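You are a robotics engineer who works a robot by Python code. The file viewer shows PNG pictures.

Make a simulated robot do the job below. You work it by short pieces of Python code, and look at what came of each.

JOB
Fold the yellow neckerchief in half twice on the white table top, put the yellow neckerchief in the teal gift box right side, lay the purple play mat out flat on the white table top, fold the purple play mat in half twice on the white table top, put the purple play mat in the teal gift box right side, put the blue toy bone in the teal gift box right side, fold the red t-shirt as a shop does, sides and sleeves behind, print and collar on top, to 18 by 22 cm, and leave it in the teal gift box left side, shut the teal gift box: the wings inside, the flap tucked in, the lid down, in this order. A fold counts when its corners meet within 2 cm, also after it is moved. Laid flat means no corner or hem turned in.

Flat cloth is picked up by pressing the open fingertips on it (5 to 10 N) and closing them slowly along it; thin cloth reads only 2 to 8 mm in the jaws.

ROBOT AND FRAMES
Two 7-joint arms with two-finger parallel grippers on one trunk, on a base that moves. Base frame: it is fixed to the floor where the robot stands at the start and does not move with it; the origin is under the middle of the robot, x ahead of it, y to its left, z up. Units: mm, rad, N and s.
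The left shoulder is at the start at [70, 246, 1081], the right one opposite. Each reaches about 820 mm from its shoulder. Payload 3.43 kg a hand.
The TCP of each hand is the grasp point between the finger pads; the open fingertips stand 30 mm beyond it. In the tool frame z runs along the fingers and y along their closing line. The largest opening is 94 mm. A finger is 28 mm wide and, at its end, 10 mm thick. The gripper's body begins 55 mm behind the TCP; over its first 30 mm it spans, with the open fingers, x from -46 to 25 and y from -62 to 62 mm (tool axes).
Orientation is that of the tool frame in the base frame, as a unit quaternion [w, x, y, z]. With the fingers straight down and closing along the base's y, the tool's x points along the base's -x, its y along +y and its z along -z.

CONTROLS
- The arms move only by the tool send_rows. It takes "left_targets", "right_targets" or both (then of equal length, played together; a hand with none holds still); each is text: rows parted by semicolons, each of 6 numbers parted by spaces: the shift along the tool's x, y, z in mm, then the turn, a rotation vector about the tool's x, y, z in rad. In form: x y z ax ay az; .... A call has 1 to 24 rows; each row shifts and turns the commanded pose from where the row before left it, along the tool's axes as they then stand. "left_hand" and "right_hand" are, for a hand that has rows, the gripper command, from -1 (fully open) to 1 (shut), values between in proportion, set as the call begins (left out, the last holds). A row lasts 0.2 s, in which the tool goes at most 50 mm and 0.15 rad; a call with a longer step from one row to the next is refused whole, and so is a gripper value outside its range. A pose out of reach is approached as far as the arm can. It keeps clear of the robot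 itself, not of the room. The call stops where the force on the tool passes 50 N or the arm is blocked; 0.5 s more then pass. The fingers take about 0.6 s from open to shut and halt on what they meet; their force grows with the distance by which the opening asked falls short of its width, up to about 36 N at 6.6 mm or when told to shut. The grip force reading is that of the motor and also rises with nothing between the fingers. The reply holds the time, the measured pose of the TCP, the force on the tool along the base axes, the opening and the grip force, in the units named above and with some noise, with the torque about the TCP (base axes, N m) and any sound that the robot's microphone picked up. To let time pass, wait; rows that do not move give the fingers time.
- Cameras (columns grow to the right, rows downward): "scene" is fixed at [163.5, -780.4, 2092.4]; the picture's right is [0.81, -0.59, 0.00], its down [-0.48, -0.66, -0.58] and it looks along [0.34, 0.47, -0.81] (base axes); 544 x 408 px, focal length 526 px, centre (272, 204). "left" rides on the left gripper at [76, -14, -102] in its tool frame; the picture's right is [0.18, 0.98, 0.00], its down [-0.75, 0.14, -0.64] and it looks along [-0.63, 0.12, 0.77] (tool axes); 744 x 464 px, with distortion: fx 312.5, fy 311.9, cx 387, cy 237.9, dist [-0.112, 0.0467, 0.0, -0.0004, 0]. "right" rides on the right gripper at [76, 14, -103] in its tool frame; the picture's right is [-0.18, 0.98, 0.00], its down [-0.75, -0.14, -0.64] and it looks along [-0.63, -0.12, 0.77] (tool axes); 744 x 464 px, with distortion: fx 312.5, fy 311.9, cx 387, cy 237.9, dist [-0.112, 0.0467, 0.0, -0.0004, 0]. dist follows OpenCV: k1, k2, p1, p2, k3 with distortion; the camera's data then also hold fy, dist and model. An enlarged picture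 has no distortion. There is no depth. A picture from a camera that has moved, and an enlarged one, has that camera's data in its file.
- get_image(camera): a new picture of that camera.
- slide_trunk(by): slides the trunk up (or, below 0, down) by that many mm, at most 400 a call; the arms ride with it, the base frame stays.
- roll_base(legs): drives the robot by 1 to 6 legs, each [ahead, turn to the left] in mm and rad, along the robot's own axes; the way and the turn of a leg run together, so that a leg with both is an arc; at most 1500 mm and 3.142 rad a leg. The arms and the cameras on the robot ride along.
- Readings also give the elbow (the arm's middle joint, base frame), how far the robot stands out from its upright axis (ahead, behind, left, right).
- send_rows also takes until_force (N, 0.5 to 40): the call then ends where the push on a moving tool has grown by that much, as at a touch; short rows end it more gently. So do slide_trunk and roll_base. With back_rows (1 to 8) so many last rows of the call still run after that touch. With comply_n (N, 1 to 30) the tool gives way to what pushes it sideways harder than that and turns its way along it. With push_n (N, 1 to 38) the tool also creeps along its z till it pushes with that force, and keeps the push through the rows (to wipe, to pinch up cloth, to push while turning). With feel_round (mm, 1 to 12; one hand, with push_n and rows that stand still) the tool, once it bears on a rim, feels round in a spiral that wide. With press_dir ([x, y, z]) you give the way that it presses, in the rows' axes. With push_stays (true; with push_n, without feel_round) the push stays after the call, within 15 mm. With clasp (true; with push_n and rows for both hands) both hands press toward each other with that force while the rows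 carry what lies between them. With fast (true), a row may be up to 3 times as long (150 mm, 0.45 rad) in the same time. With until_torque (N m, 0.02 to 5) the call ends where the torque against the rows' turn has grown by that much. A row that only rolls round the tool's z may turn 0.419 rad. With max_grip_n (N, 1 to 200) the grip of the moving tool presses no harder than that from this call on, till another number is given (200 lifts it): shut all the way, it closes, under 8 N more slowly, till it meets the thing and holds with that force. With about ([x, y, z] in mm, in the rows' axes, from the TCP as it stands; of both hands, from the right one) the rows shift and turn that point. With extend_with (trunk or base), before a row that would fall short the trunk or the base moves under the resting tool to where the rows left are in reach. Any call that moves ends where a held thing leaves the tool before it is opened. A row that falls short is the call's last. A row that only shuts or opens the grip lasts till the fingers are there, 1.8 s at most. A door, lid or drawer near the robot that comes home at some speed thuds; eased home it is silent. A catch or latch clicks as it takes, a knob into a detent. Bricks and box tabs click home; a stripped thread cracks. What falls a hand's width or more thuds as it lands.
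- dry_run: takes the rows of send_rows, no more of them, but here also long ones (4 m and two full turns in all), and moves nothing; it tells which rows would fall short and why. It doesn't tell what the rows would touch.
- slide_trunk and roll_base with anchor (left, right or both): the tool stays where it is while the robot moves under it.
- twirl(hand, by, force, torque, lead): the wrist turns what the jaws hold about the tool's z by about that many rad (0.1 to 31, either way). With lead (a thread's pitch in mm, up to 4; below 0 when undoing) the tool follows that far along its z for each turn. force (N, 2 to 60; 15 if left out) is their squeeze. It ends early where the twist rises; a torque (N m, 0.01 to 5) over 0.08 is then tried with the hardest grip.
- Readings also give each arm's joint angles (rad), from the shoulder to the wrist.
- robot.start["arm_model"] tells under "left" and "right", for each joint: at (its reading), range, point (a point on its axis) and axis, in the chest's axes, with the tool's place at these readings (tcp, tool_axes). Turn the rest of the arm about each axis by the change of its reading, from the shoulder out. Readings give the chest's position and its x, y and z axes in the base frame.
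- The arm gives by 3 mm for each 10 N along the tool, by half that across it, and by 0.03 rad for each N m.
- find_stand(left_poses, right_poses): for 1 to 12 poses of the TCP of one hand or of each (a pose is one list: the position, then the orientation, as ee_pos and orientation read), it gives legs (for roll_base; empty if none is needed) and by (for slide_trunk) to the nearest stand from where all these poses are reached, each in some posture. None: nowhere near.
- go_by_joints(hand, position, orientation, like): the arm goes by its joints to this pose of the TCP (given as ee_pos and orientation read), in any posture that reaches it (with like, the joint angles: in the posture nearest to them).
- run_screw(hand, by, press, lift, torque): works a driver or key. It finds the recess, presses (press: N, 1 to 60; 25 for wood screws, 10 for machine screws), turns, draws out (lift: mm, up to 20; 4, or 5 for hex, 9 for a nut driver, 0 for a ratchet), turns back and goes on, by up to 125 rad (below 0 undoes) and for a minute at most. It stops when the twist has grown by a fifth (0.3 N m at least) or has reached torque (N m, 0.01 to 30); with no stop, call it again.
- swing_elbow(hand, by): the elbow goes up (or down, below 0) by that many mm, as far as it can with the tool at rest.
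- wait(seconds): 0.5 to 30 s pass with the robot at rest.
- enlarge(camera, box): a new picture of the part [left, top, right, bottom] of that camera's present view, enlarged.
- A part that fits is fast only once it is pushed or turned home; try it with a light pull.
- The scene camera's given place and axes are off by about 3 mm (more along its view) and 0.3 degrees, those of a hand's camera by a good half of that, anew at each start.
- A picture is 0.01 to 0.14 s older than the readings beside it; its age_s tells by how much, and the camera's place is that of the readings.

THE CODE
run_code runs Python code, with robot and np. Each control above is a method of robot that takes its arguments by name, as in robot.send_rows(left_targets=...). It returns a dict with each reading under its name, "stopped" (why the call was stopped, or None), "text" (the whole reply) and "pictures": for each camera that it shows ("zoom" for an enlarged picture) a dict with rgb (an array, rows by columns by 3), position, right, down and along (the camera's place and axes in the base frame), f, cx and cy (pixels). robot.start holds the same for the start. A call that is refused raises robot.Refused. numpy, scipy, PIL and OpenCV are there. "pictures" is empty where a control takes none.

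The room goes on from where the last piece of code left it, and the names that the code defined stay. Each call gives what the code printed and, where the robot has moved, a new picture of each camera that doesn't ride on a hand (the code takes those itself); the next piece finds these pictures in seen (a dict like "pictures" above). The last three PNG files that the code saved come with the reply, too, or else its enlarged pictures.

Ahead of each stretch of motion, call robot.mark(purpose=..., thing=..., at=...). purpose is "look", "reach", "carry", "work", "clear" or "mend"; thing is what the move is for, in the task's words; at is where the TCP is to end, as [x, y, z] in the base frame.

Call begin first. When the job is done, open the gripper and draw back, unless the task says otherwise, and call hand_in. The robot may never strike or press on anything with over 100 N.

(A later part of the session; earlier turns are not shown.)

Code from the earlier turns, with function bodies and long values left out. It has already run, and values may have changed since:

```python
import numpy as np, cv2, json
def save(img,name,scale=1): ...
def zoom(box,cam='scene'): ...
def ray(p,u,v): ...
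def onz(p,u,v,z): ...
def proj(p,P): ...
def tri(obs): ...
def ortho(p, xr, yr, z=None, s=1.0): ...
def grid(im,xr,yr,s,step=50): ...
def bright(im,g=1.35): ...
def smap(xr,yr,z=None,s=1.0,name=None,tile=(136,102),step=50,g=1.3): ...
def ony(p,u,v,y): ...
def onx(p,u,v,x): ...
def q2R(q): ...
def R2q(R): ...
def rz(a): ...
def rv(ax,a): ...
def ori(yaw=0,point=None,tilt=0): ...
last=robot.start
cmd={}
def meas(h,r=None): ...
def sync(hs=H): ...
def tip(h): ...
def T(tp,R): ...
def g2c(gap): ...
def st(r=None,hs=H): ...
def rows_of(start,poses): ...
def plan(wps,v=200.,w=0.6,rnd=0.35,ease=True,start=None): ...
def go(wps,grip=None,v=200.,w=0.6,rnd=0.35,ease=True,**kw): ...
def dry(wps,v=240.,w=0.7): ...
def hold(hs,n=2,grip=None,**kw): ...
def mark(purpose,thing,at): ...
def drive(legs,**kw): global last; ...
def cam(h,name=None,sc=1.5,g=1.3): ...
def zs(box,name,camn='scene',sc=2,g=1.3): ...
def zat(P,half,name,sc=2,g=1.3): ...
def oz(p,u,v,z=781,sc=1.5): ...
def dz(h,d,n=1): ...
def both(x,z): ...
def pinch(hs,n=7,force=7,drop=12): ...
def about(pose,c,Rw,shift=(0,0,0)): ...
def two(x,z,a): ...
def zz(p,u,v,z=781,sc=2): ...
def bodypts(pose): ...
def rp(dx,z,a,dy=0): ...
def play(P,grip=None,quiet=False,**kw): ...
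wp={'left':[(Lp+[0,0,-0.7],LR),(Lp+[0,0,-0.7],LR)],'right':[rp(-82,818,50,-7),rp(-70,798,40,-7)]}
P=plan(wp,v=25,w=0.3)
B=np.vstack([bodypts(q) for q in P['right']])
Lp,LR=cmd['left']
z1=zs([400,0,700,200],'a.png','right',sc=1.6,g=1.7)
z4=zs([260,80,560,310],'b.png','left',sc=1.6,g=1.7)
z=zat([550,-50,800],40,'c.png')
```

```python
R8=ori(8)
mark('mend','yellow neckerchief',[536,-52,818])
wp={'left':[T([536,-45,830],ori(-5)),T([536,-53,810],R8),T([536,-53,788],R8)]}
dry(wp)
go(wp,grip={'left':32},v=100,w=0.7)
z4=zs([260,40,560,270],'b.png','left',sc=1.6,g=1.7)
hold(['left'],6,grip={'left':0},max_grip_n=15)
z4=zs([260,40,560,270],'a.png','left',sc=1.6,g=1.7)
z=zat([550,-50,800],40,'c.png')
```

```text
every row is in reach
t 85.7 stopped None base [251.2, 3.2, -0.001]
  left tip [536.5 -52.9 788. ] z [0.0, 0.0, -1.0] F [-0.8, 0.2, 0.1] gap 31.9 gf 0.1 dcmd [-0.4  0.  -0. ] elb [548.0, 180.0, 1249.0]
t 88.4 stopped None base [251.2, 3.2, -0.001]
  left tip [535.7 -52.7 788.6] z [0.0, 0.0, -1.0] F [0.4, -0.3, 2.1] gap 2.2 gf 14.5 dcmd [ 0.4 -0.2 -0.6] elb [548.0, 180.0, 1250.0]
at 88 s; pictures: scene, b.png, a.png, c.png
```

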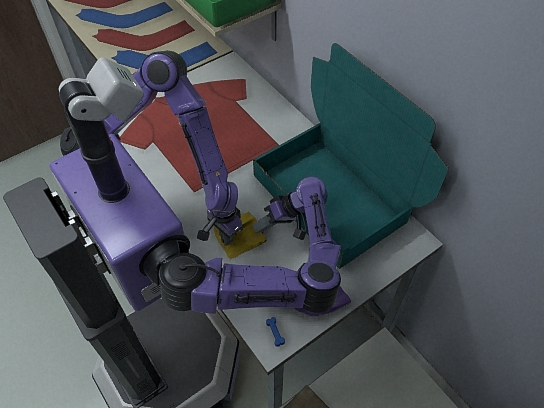

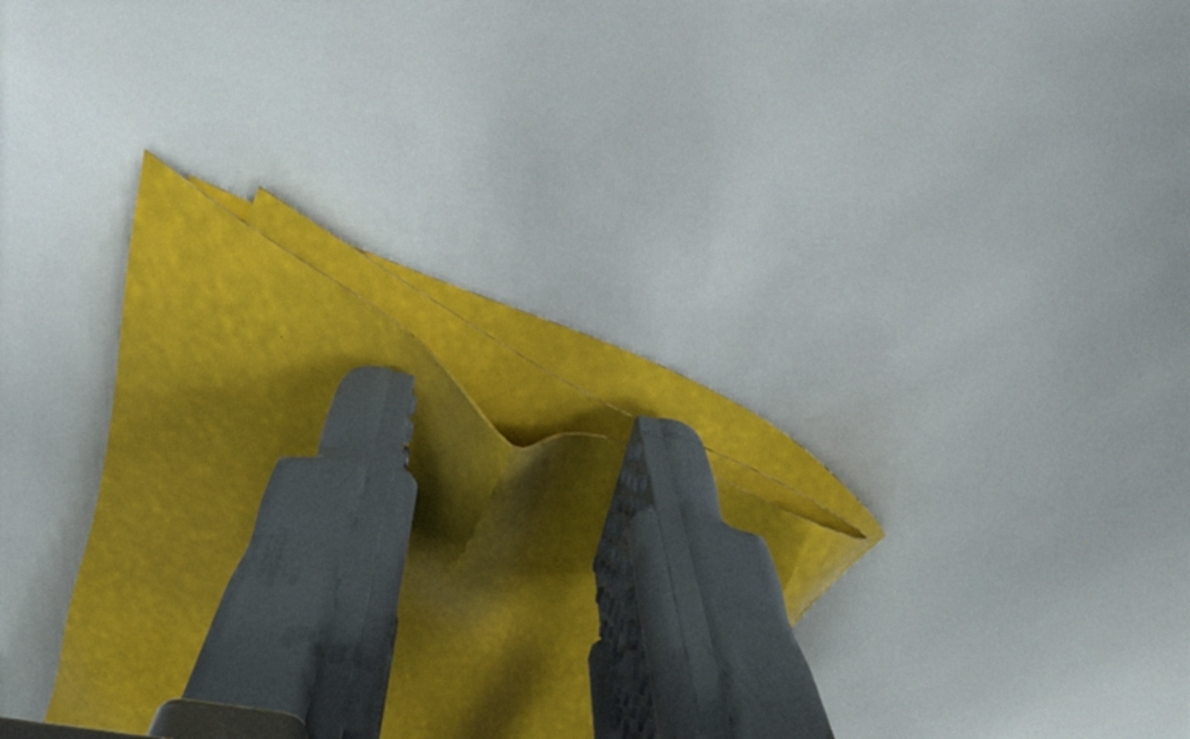

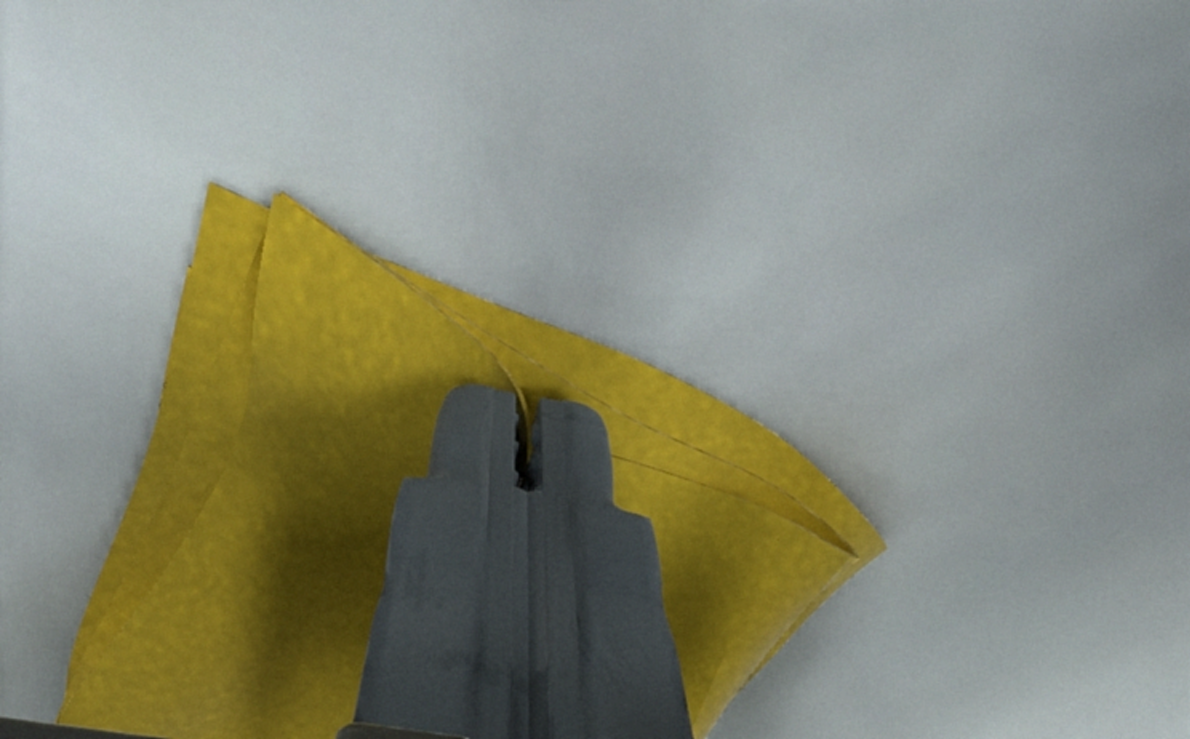

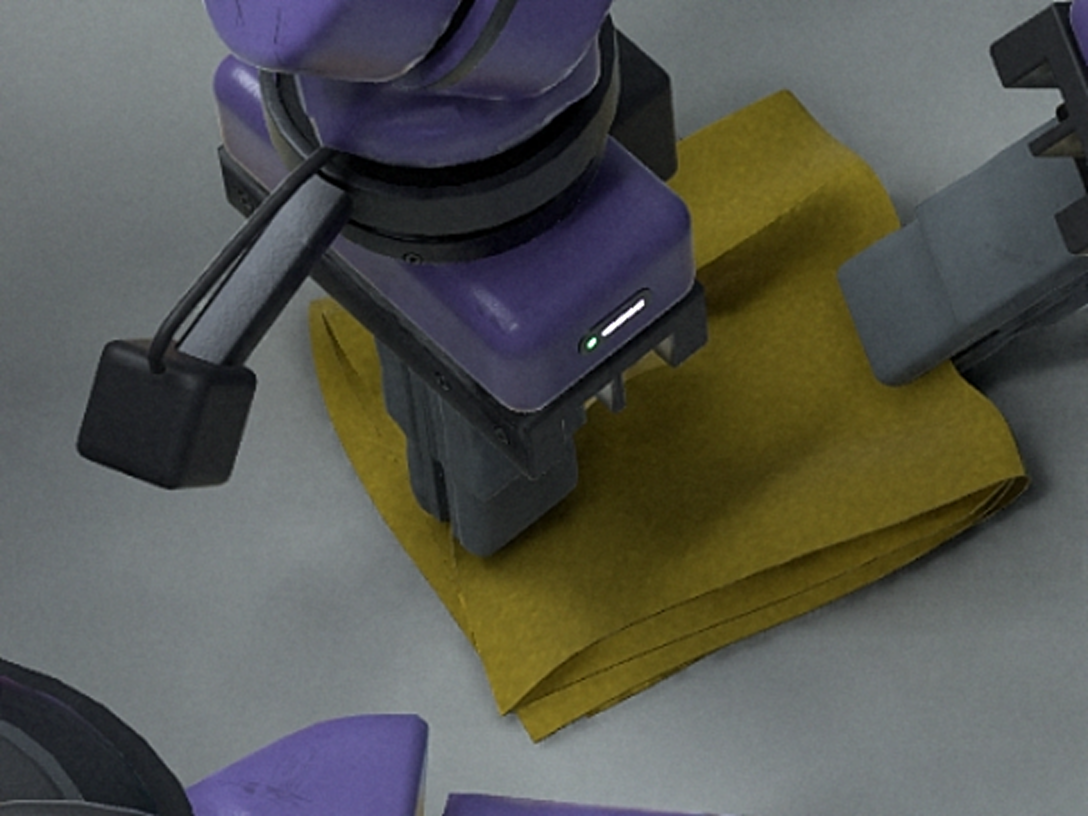

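```python
print([zz(z4,u,v,782,1.6) for u,v in((278,193),(209,183),(189,267))],[zz(z,u,v,782) for u,v in((500,714),(535,742),(588,718))])
Lp,LR=cmd['left']
mark('mend','yellow neckerchief',[541,-54,820])
go({'left':[(Lp+[5,-2,2],LR)]},v=20,quiet=True)
Lp,LR=cmd['left']; Rp,RR_=cmd['right']
mark('clear','yellow neckerchief',[660,-100,860])
up=RR_[:,1]*np.sign(RR_[2,1])
go({'left':[(Lp+[0,0,3],LR)],'right':[(Rp+up*4,RR_)]},grip={'left':30,'right':14},v=5,ease=False,quiet=True)
Rp,RR_=cmd['right']
go({'left':[(Lp+[0,0,30],LR),T([545,-20,850],ori(-10))],'right':[(Rp+[2,-6,25],RR_),T([640,-130,880],ori(70,(-1,0.5),20))]},v=100)
z4=zs([200,0,520,270],'a.png','left',sc=1.6,g=1.5)
z=zat([560,-50,790],40,'c.png')
pr=cam('right','r.png')
```

```text
[array([506.9, -97.5, 782. ]), array([ 508.6, -106.6,  782. ]), array([ 520.9, -108. ,  782. ])] [array([505.9, -94.2, 782. ]), array([ 508.2, -104.2,  782. ]), array([ 520.4, -106. ,  782. ])]
t 92.5 stopped None base [251.2, 3.2, -0.001]
  left tip [545.4 -19.7 850. ] z [0.0, -0.0, -1.0] F [0.1, 0.5, 0.0] gap 30.0 gf 0.2 dcmd [-0.3 -0.4  0. ] elb [544.0, 253.0, 1267.0]
  right tip [ 640.1 -129.9  879.6] z [-0.3, 0.16, -0.94] F [1.0, -0.7, -0.3] gap 14.2 gf 0.0 dcmd [-0.   0.   0.4] elb [527.0, -446.0, 1125.0]
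at 93 s; pictures: scene, a.png, c.png, r.png
```

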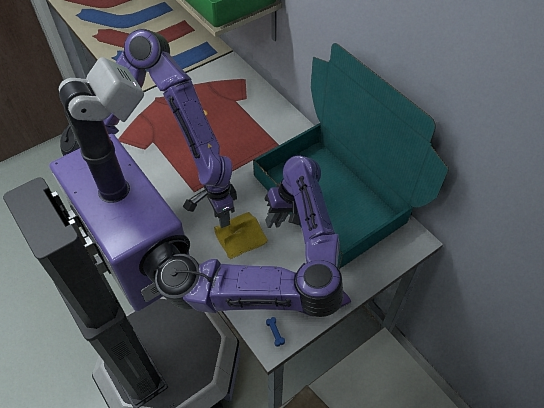

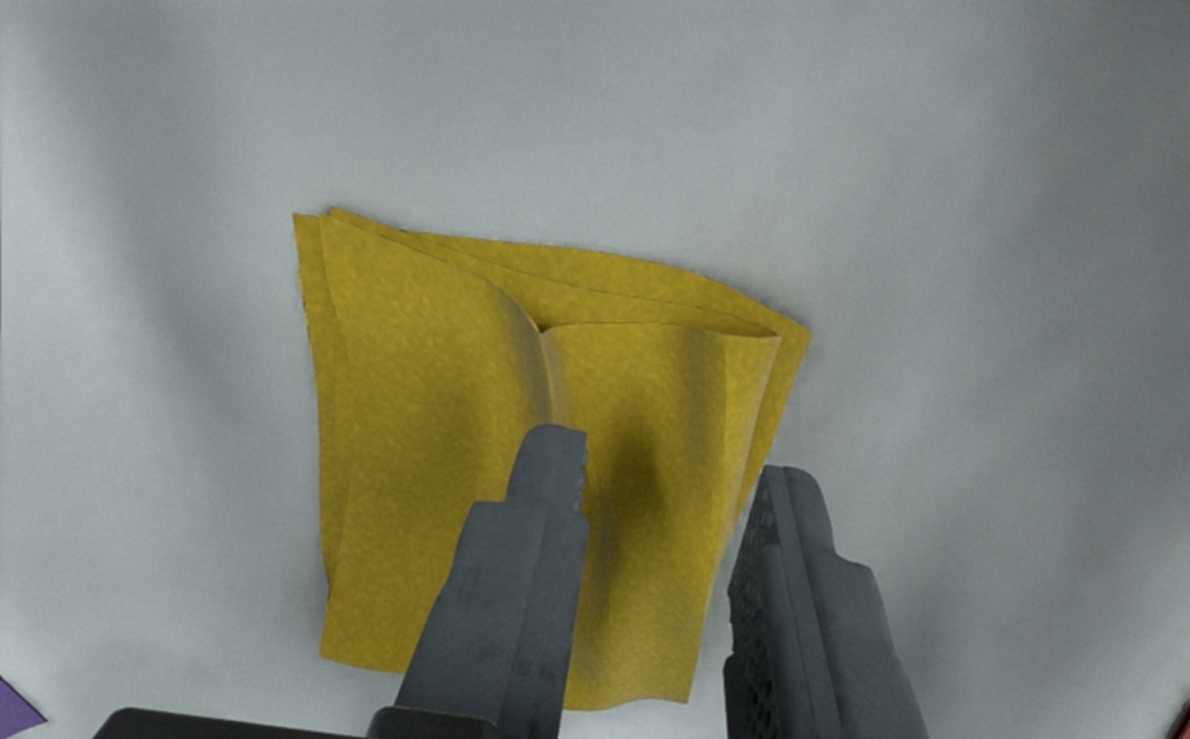

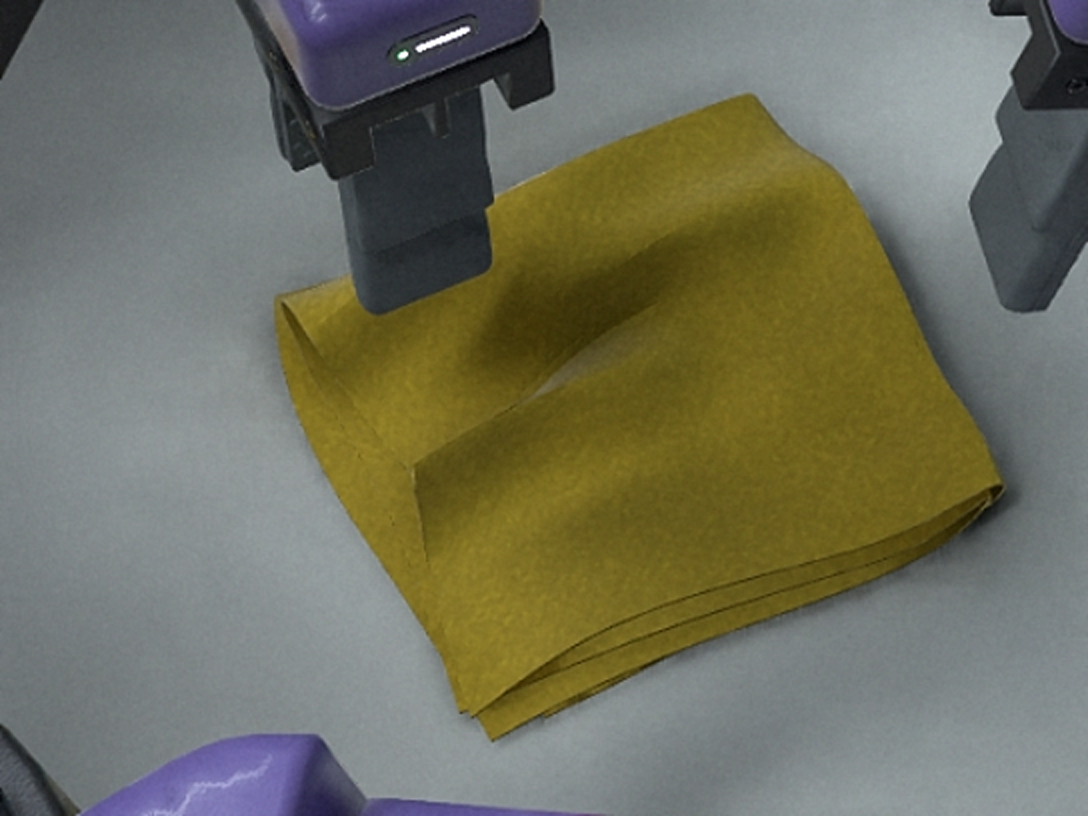

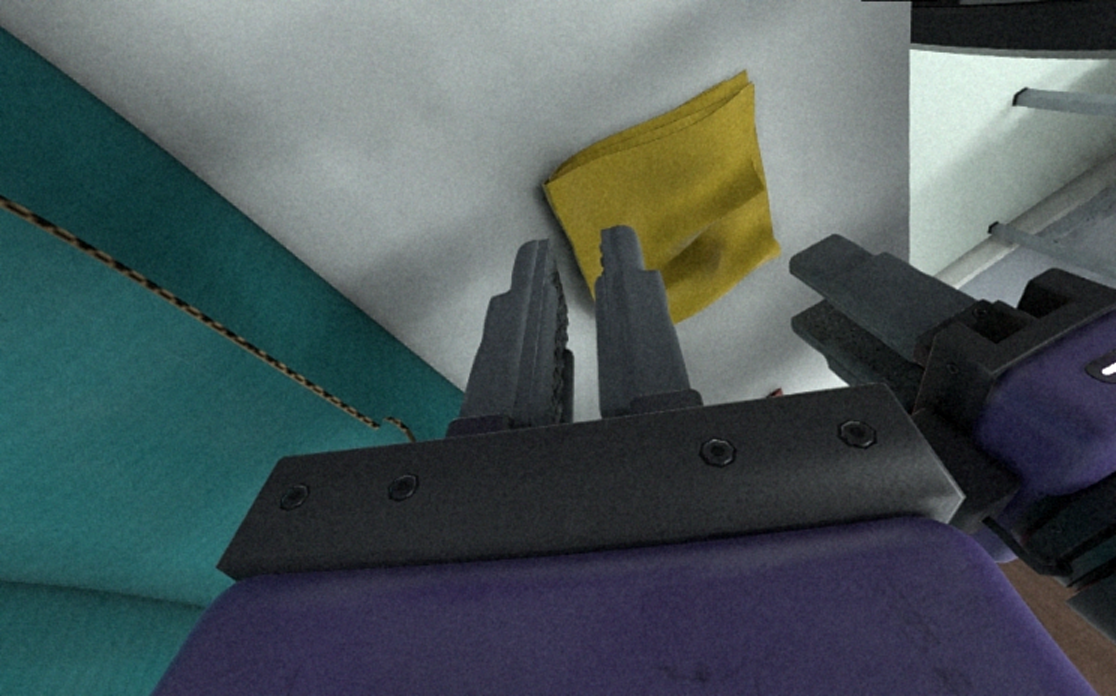

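```python
print([zz(z,u,v,782) for u,v in((460,712),(470,715),(492,741),(545,717),(750,95),(1003,487),(276,297))])
RC=ori(-50)
wp={'right':[T([570,-100,850],ori(0)),T([538,-79,820],RC),T([538,-79,793],RC)],'left':[T([580,90,890],ori(-30)),T([600,140,900],ori(-40)),T([600,150,900],ori(-40))]}
dry(wp)
RT=ori(-45,(1,1),25)
dry({'right':wp['right']+[T([600,-40,930],RC),T([680,-80,1015],RT),T([900,-170,1010],RT),T([925,-170,930],RT),T([838,-256,790],ori(-45))]})
```

```text
[array([506.3, -93.9, 782. ]), array([507.6, -95.8, 782. ]), array([ 507.9, -103.8,  782. ]), array([ 520.1, -105.5,  782. ]), array([645.6,   0.6, 782. ]), array([ 631.3, -116.1,  782. ]), array([531. ,  17.3, 782. ])]
every row is in reach
right hand would fall short: row 1, 2, 3, 4, 5, 6, 7, 8 (row 1: the arm would meet the other arm; short by 7.0 mm and 0.087 rad; another posture of the arm reaches the last pose; with extend_with the robot looks for a place from which the rows are in reach)
at 93 s; pictures: scene
```

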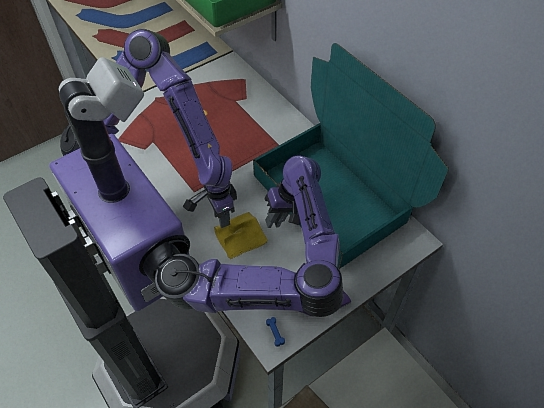

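```python
ext=[T([600,-40,930],RC),T([680,-80,1015],RT),T([900,-170,1010],RT),T([925,-170,930],RT),T([838,-256,790],ori(-45))]
r=dry({'right':wp['right']+ext,'left':wp['left']+[wp['left'][-1]]*5})
if 'every row' in r['text']:
    mark('reach','yellow neckerchief',[538,-79,815])
    go(wp,grip={'right':40,'left':44},v=180,w=0.7)
    print(last['right_joint angles'])
    z1=zs([230,20,560,270],'a.png','right',sc=1.6,g=1.5)
```

```text
every row is in reach
t 96.6 stopped None base [251.2, 3.2, -0.001]
  right tip [538.2 -79.  793.3] z [-0.0, -0.0, -1.0] F [0.6, -0.1, 0.4] gap 40.1 gf 0.1 dcmd [-0.3 -0.1 -0.3] elb [562.0, -357.0, 1200.0]
  left tip [599.8 150.1 900.6] z [0.0, -0.0, -1.0] F [-0.3, 0.0, 0.5] gap 44.2 gf 0.1 dcmd [ 0.2 -0.2 -0.6] elb [478.0, 448.0, 1220.0]
[2.093, 0.473, 0.92, 2.402, -1.201, -1.147, 2.937]
at 97 s; pictures: scene, a.png
```

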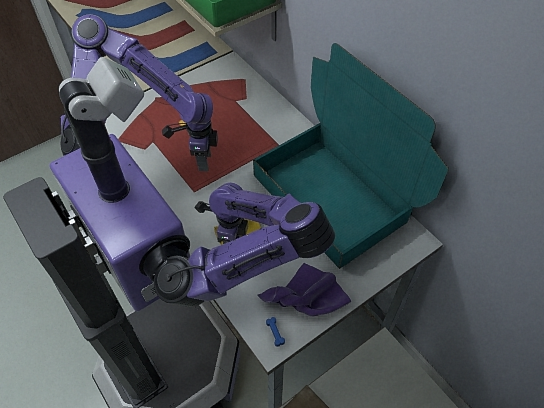

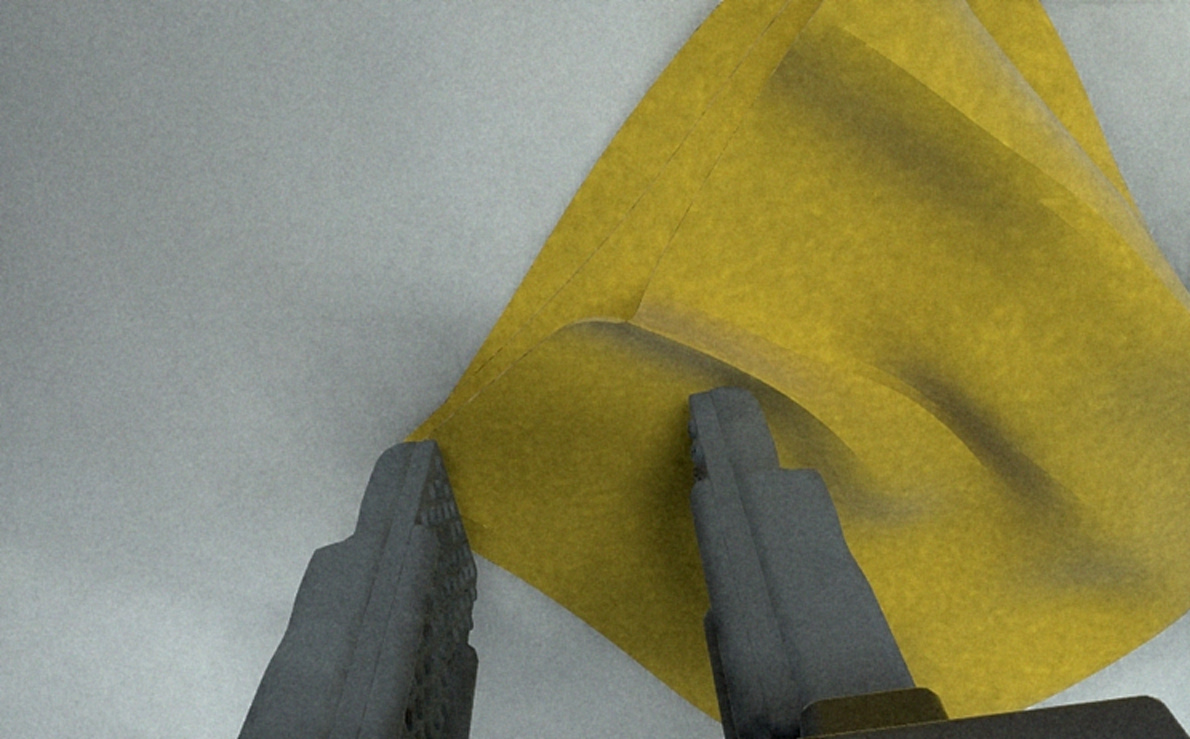

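```python
mark('work','yellow neckerchief',[538,-79,812])
pinch(['right'],drop=15)
z1=zs([230,20,560,270],'a.png','right',sc=1.6,g=1.5)
pl=cam('left','l.png')
z=zat([560,-50,790],40,'c.png')
```

```text
touch [array([538.5, -78.2, 783.6])] True
t 101.6 stopped None base [251.2, 3.2, -0.001]
  right tip [538.  -78.7 783.1] z [0.0, 0.0, -1.0] F [0.2, -0.6, 6.8] gap 0.0 gf 28.3 dcmd [0. 0. 0.] elb [565.0, -352.0, 1196.0]
at 102 s; pictures: scene, a.png, l.png, c.png
```

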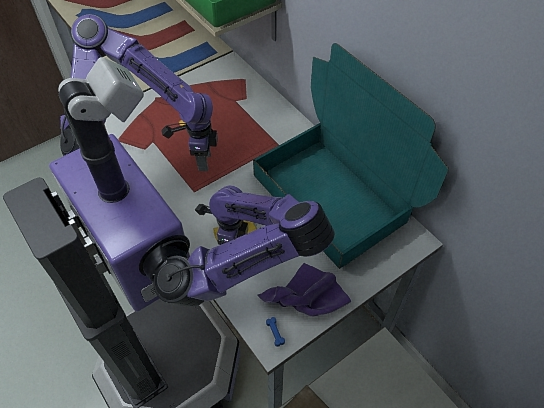

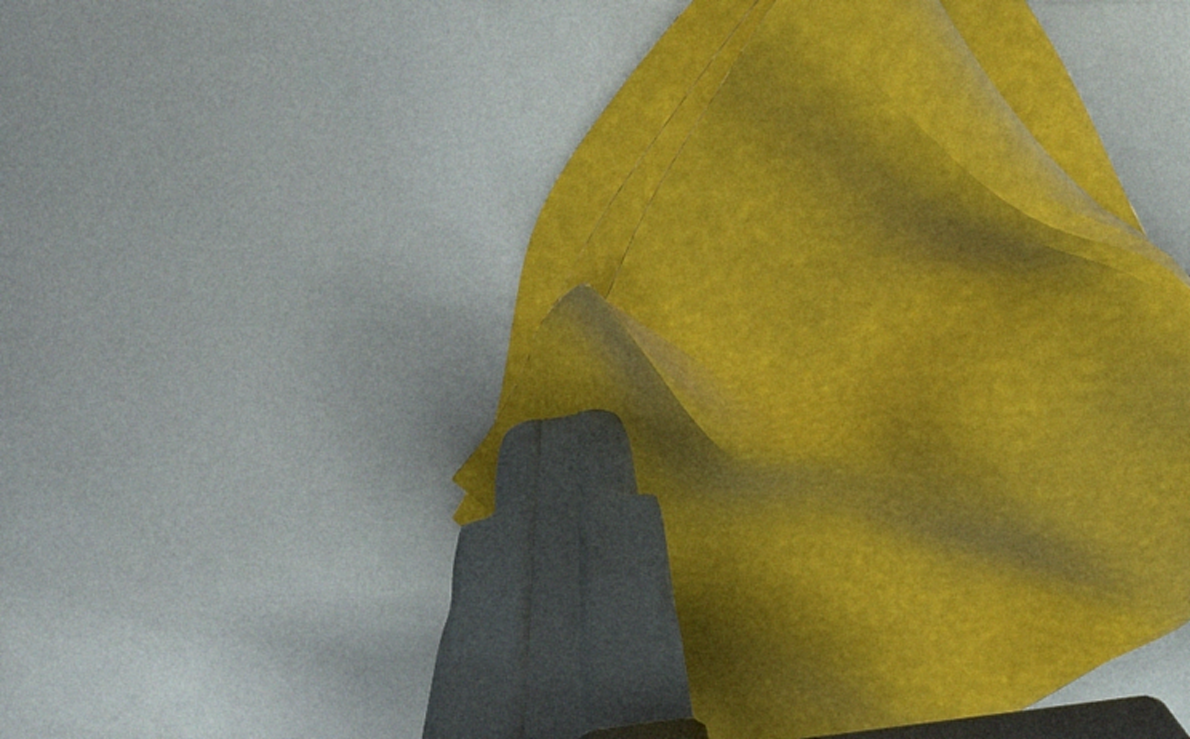

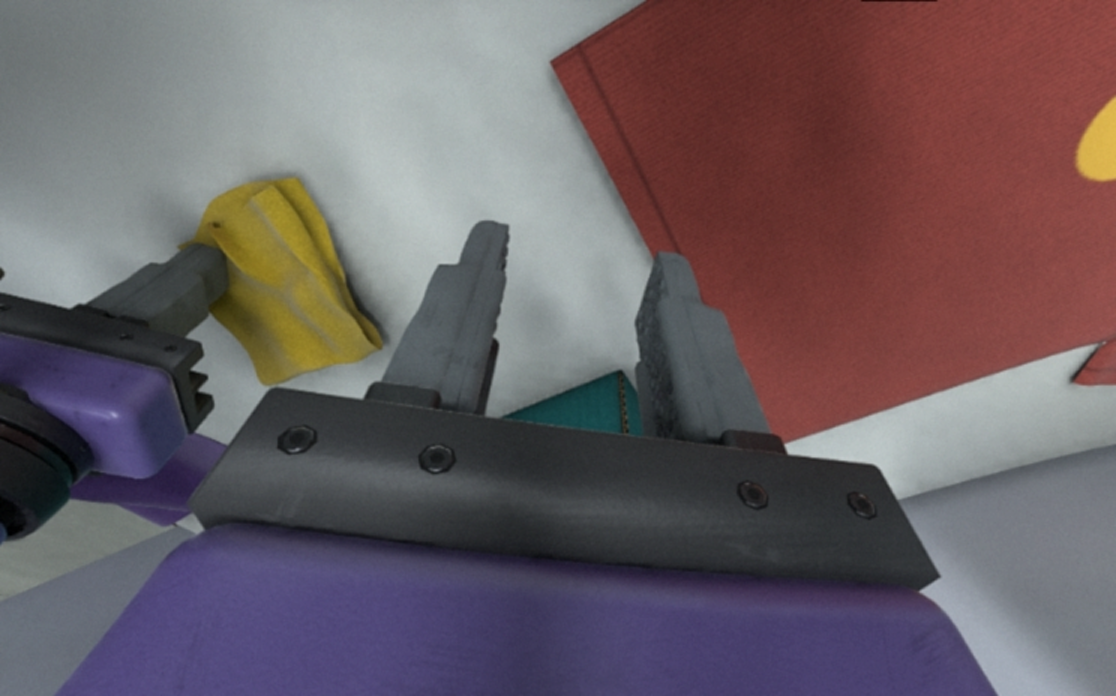

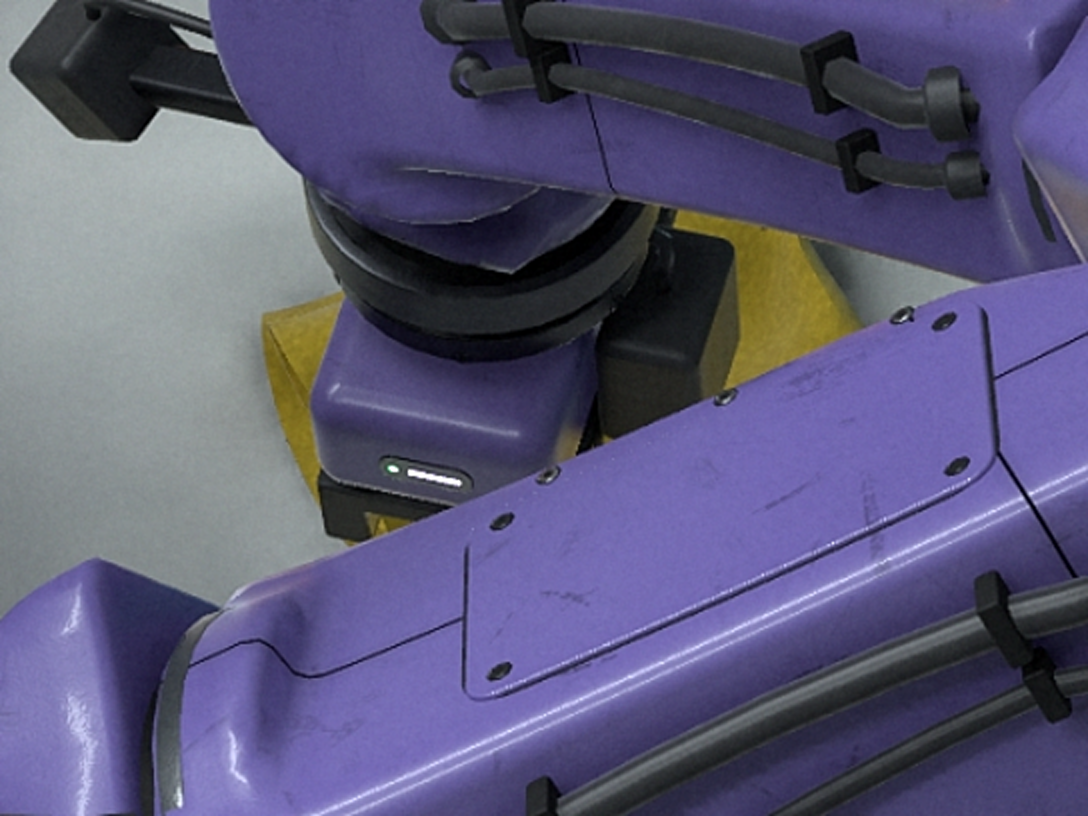

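```python
mark('mend','yellow neckerchief',[538,-79,830])
p,R=cmd['right']
go({'right':[(p+[0,0,20],R)]},v=50)
z1=zs([230,20,560,270],'a.png','right',sc=1.6,g=1.5)
z4=zs([70,90,290,280],'b.png','left',sc=1.6,g=1.5)
```

```text
t 102.7 stopped None base [251.2, 3.2, -0.001]
  right tip [538.1 -78.9 800.2] z [-0.0, 0.0, -1.0] F [0.9, 0.1, -0.1] gap 0.0 gf 27.7 dcmd [-0.1  0.2  2.9] elb [557.0, -357.0, 1208.0]
at 103 s; pictures: scene, a.png, b.png
```

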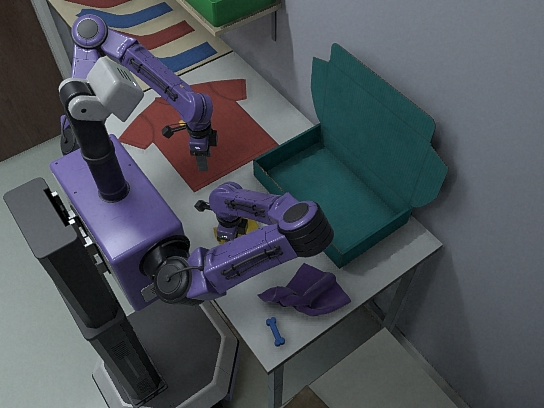

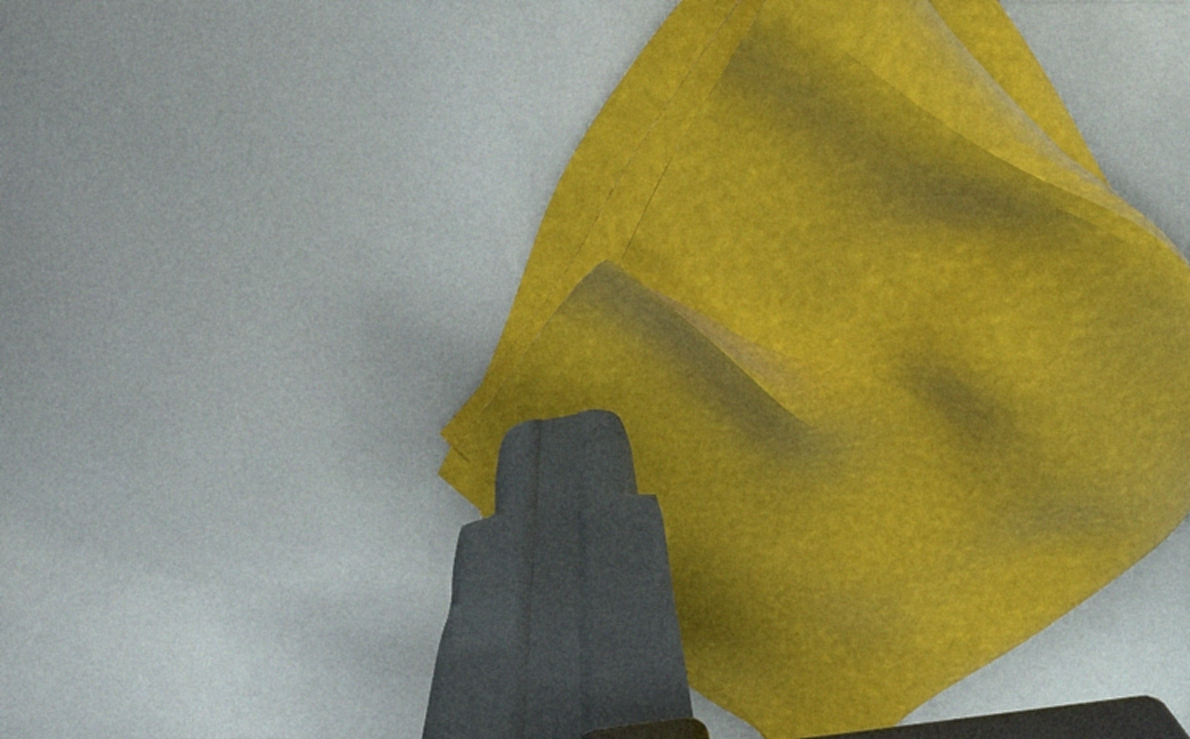

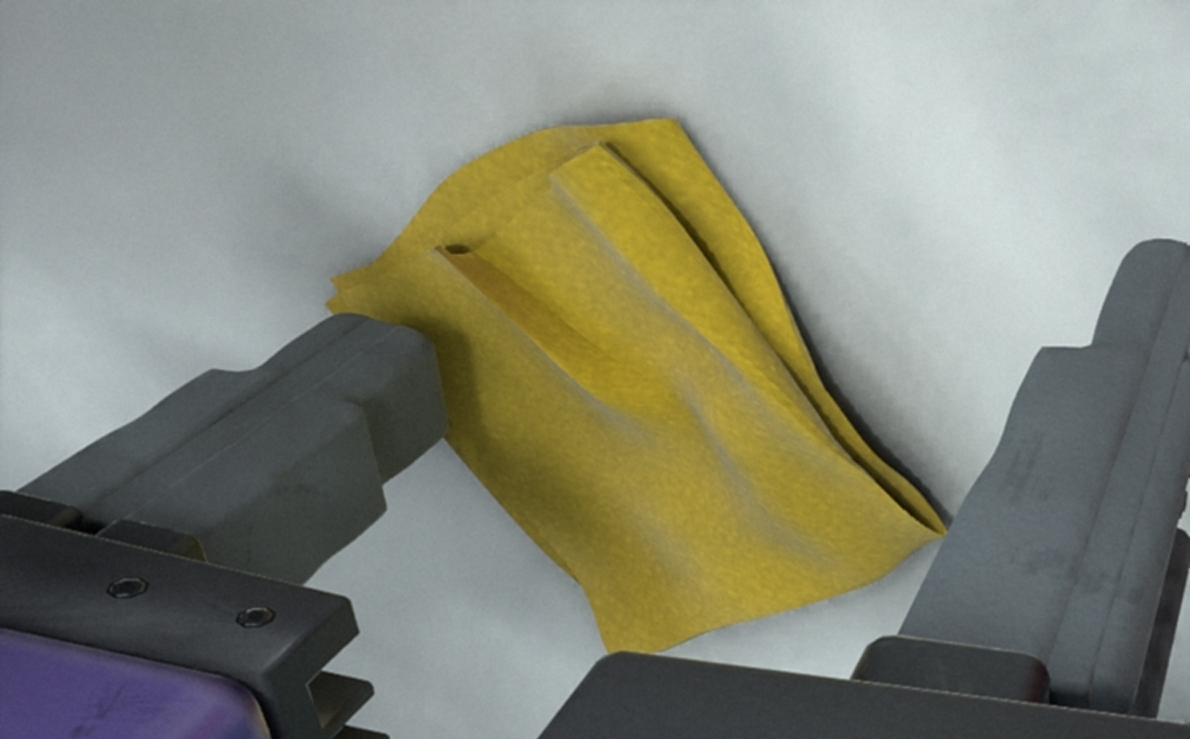

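```python
sync()
mark('mend','yellow neckerchief',[560,-72,850])
go({'right':[T([548,-76,822],ori(-30)),T([562,-72,822],ori(-5))]},grip={'right':50},v=100,w=0.6)
pr=cam('right','r.png')
o,m=ortho(pr,(470,680),(-150,60),783,4); save(grid(bright(o,1.4),(470,680),(-150,60),4,20),'a.png')
o,m=ortho(cam('left'),(470,680),(-150,60),783,4); save(grid(bright(o,1.4),(470,680),(-150,60),4,20),'b.png')
```

```text
t 104.7 stopped None base [251.2, 3.2, -0.001]
  right tip [562.3 -71.8 822.1] z [-0.0, -0.0, -1.0] F [-0.2, -0.2, -0.1] gap 50.4 gf 0.0 dcmd [-0.4 -0.3 -0.1] elb [559.0, -375.0, 1185.0]
at 105 s; pictures: scene, r.png, a.png, b.png
```

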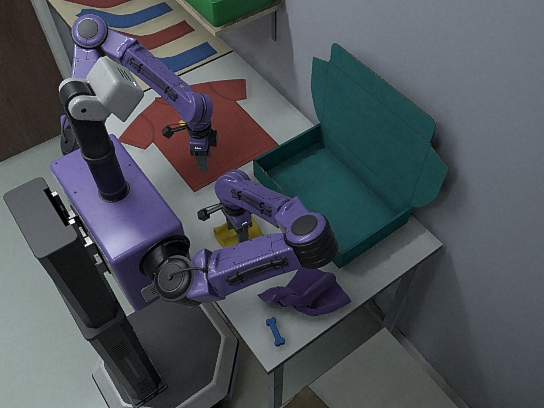

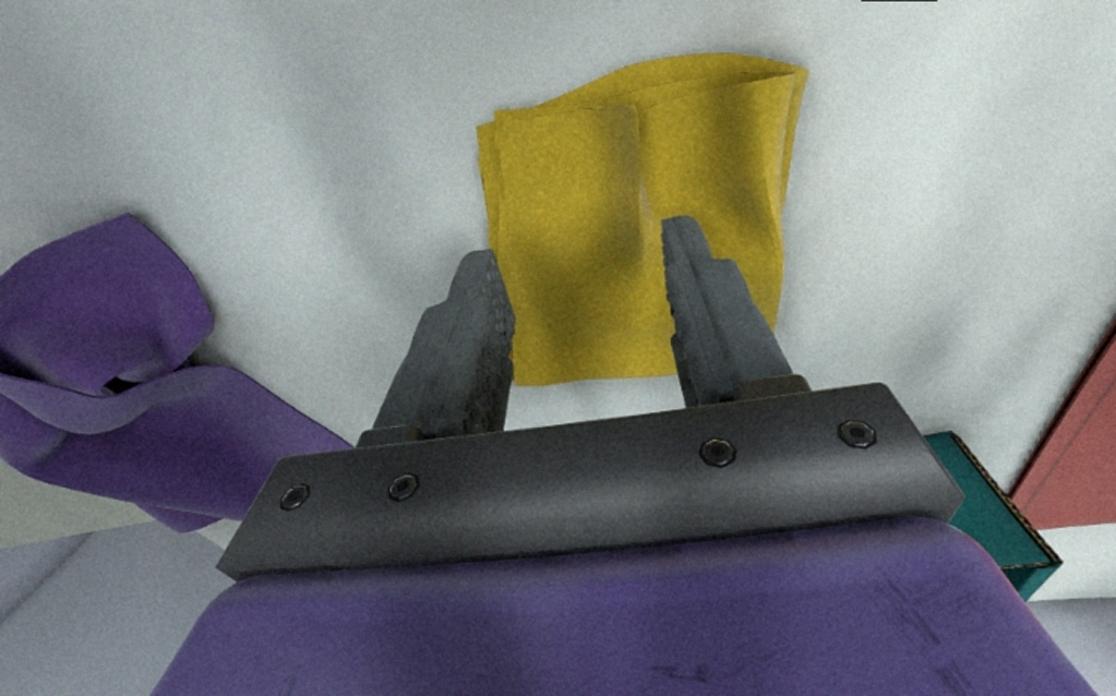

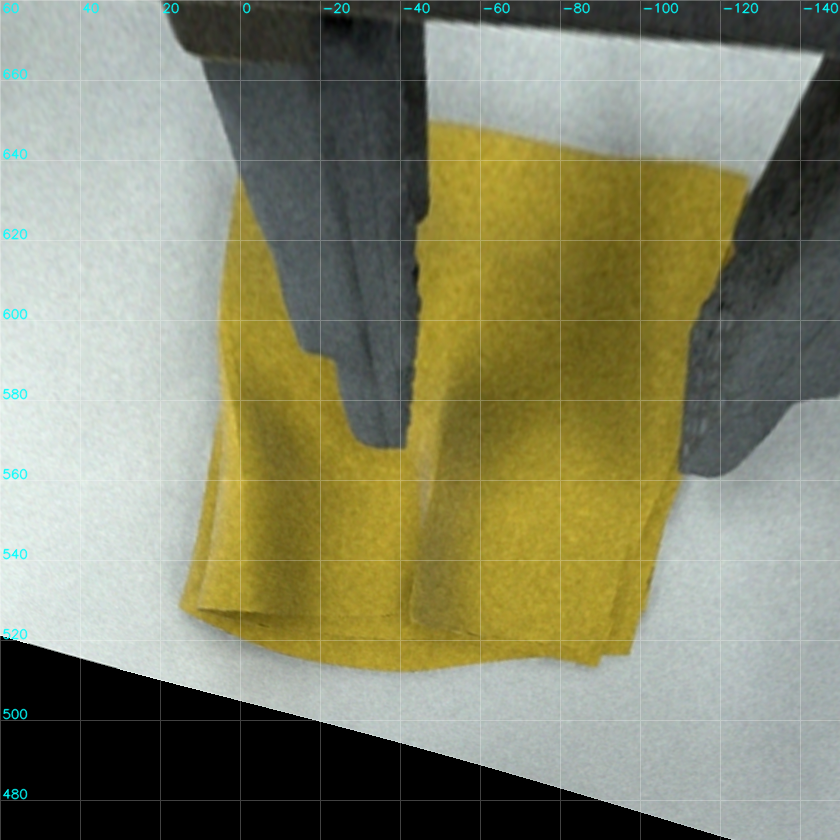

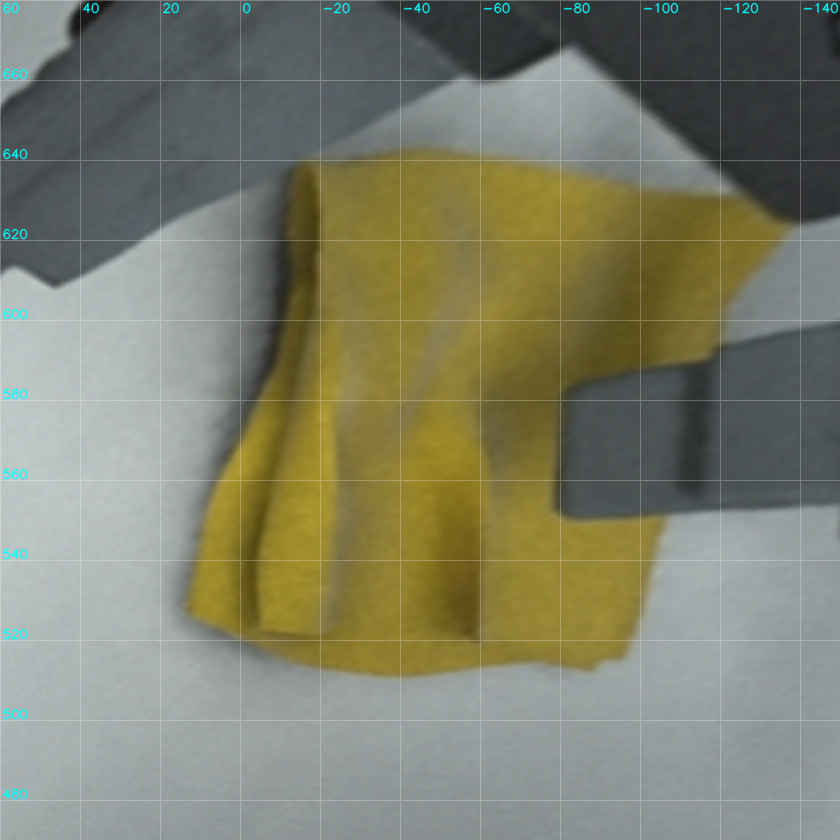

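```python
R12=ori(-13)
mark('mend','yellow neckerchief',[570,-82,813])
go({'right':[T([569,-82,792],R12)]},grip={'right':38},v=80)
z1=zs([230,20,560,270],'b.png','right',sc=1.6,g=1.5)
pinch(['right'],force=9,drop=15)
z1=zs([230,20,560,270],'a.png','right',sc=1.6,g=1.5)
z4=zs([70,90,290,280],'c.png','left',sc=1.6,g=1.5)
```

```text
t 106.1 stopped None base [251.2, 3.2, -0.001]
  right tip [568.7 -81.9 792.6] z [-0.01, -0.0, -1.0] F [0.5, -0.2, 0.0] gap 37.4 gf 0.0 dcmd [ 0.1 -0.1 -0.6] elb [564.0, -377.0, 1172.0]
touch [array([568.7, -81.1, 783.4])] True
t 111.1 stopped None base [251.2, 3.2, -0.001]
  right tip [568.6 -81.3 783. ] z [0.0, -0.0, -1.0] F [1.0, 1.2, 8.7] gap 1.9 gf 35.5 dcmd [0. 0. 0.] elb [567.0, -372.0, 1170.0]
at 111 s; pictures: scene, b.png, a.png, c.png
```

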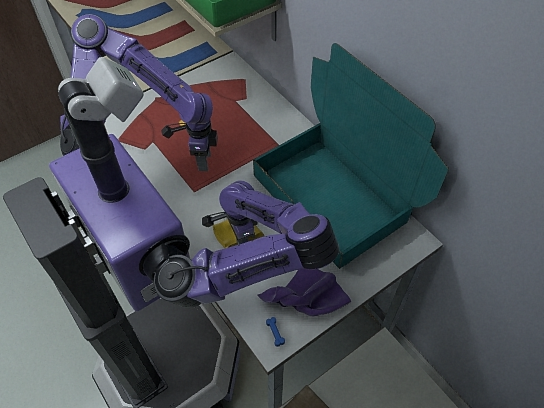

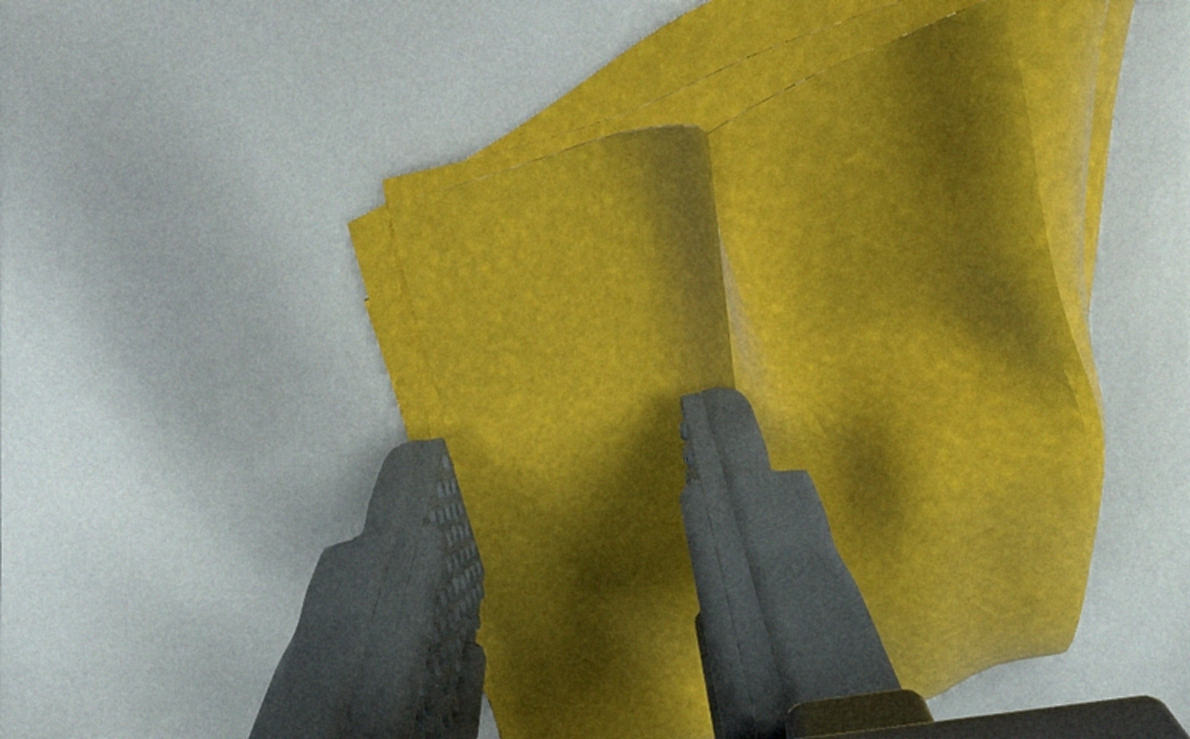

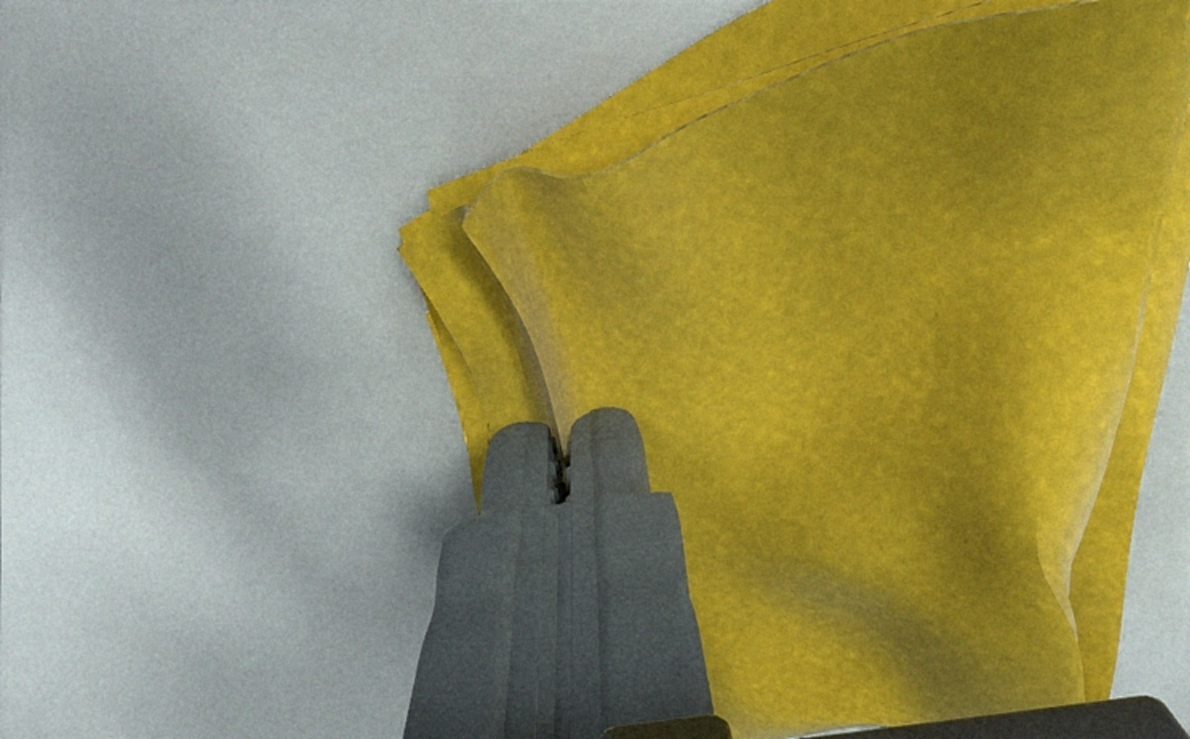

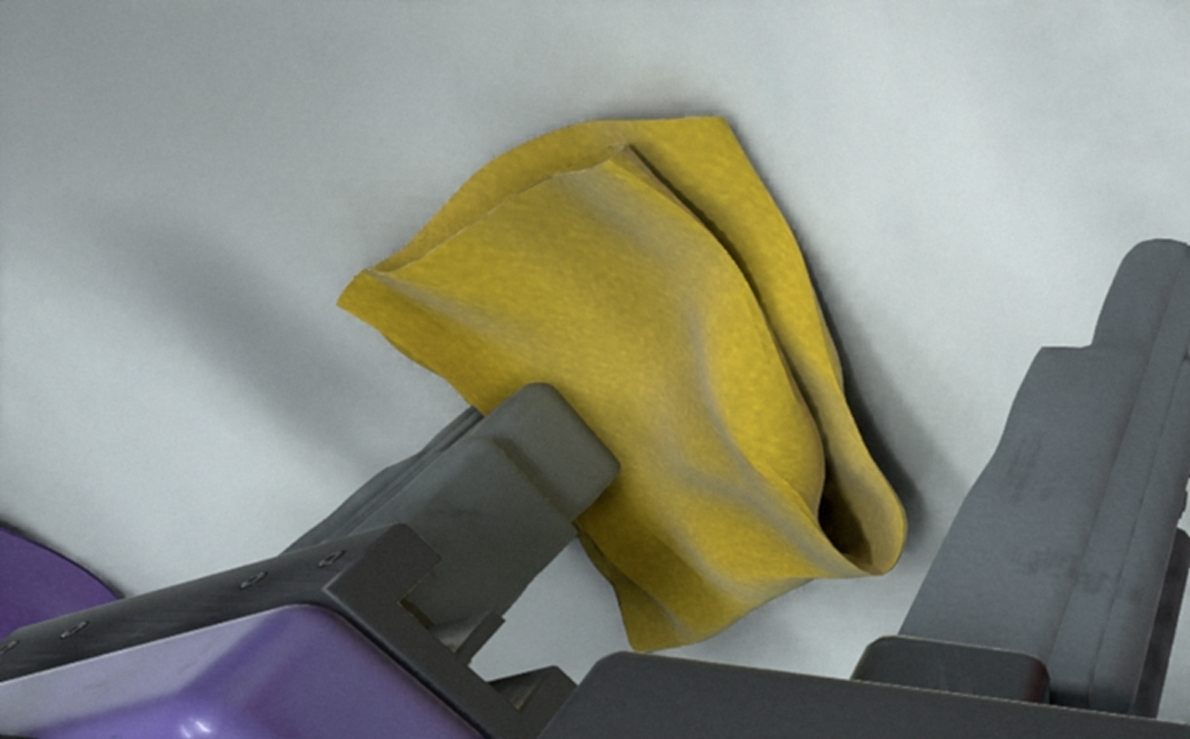

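```python
mark('mend','yellow neckerchief',[568,-81,813])
hold(['right'],5,grip={'right':38},push_n=7)
z1=zs([230,20,560,270],'b.png','right',sc=1.6,g=1.5)
z4=zs([70,90,290,280],'c.png','left',sc=1.6,g=1.5)
```

```text
t 112.5 stopped None base [251.2, 3.2, -0.001]
  right tip [568.8 -81.5 783. ] z [0.0, -0.0, -1.0] F [0.6, 1.4, 6.6] gap 37.7 gf 0.2 dcmd [0. 0. 0.] elb [567.0, -372.0, 1170.0]
at 113 s; pictures: scene, b.png, c.png
```

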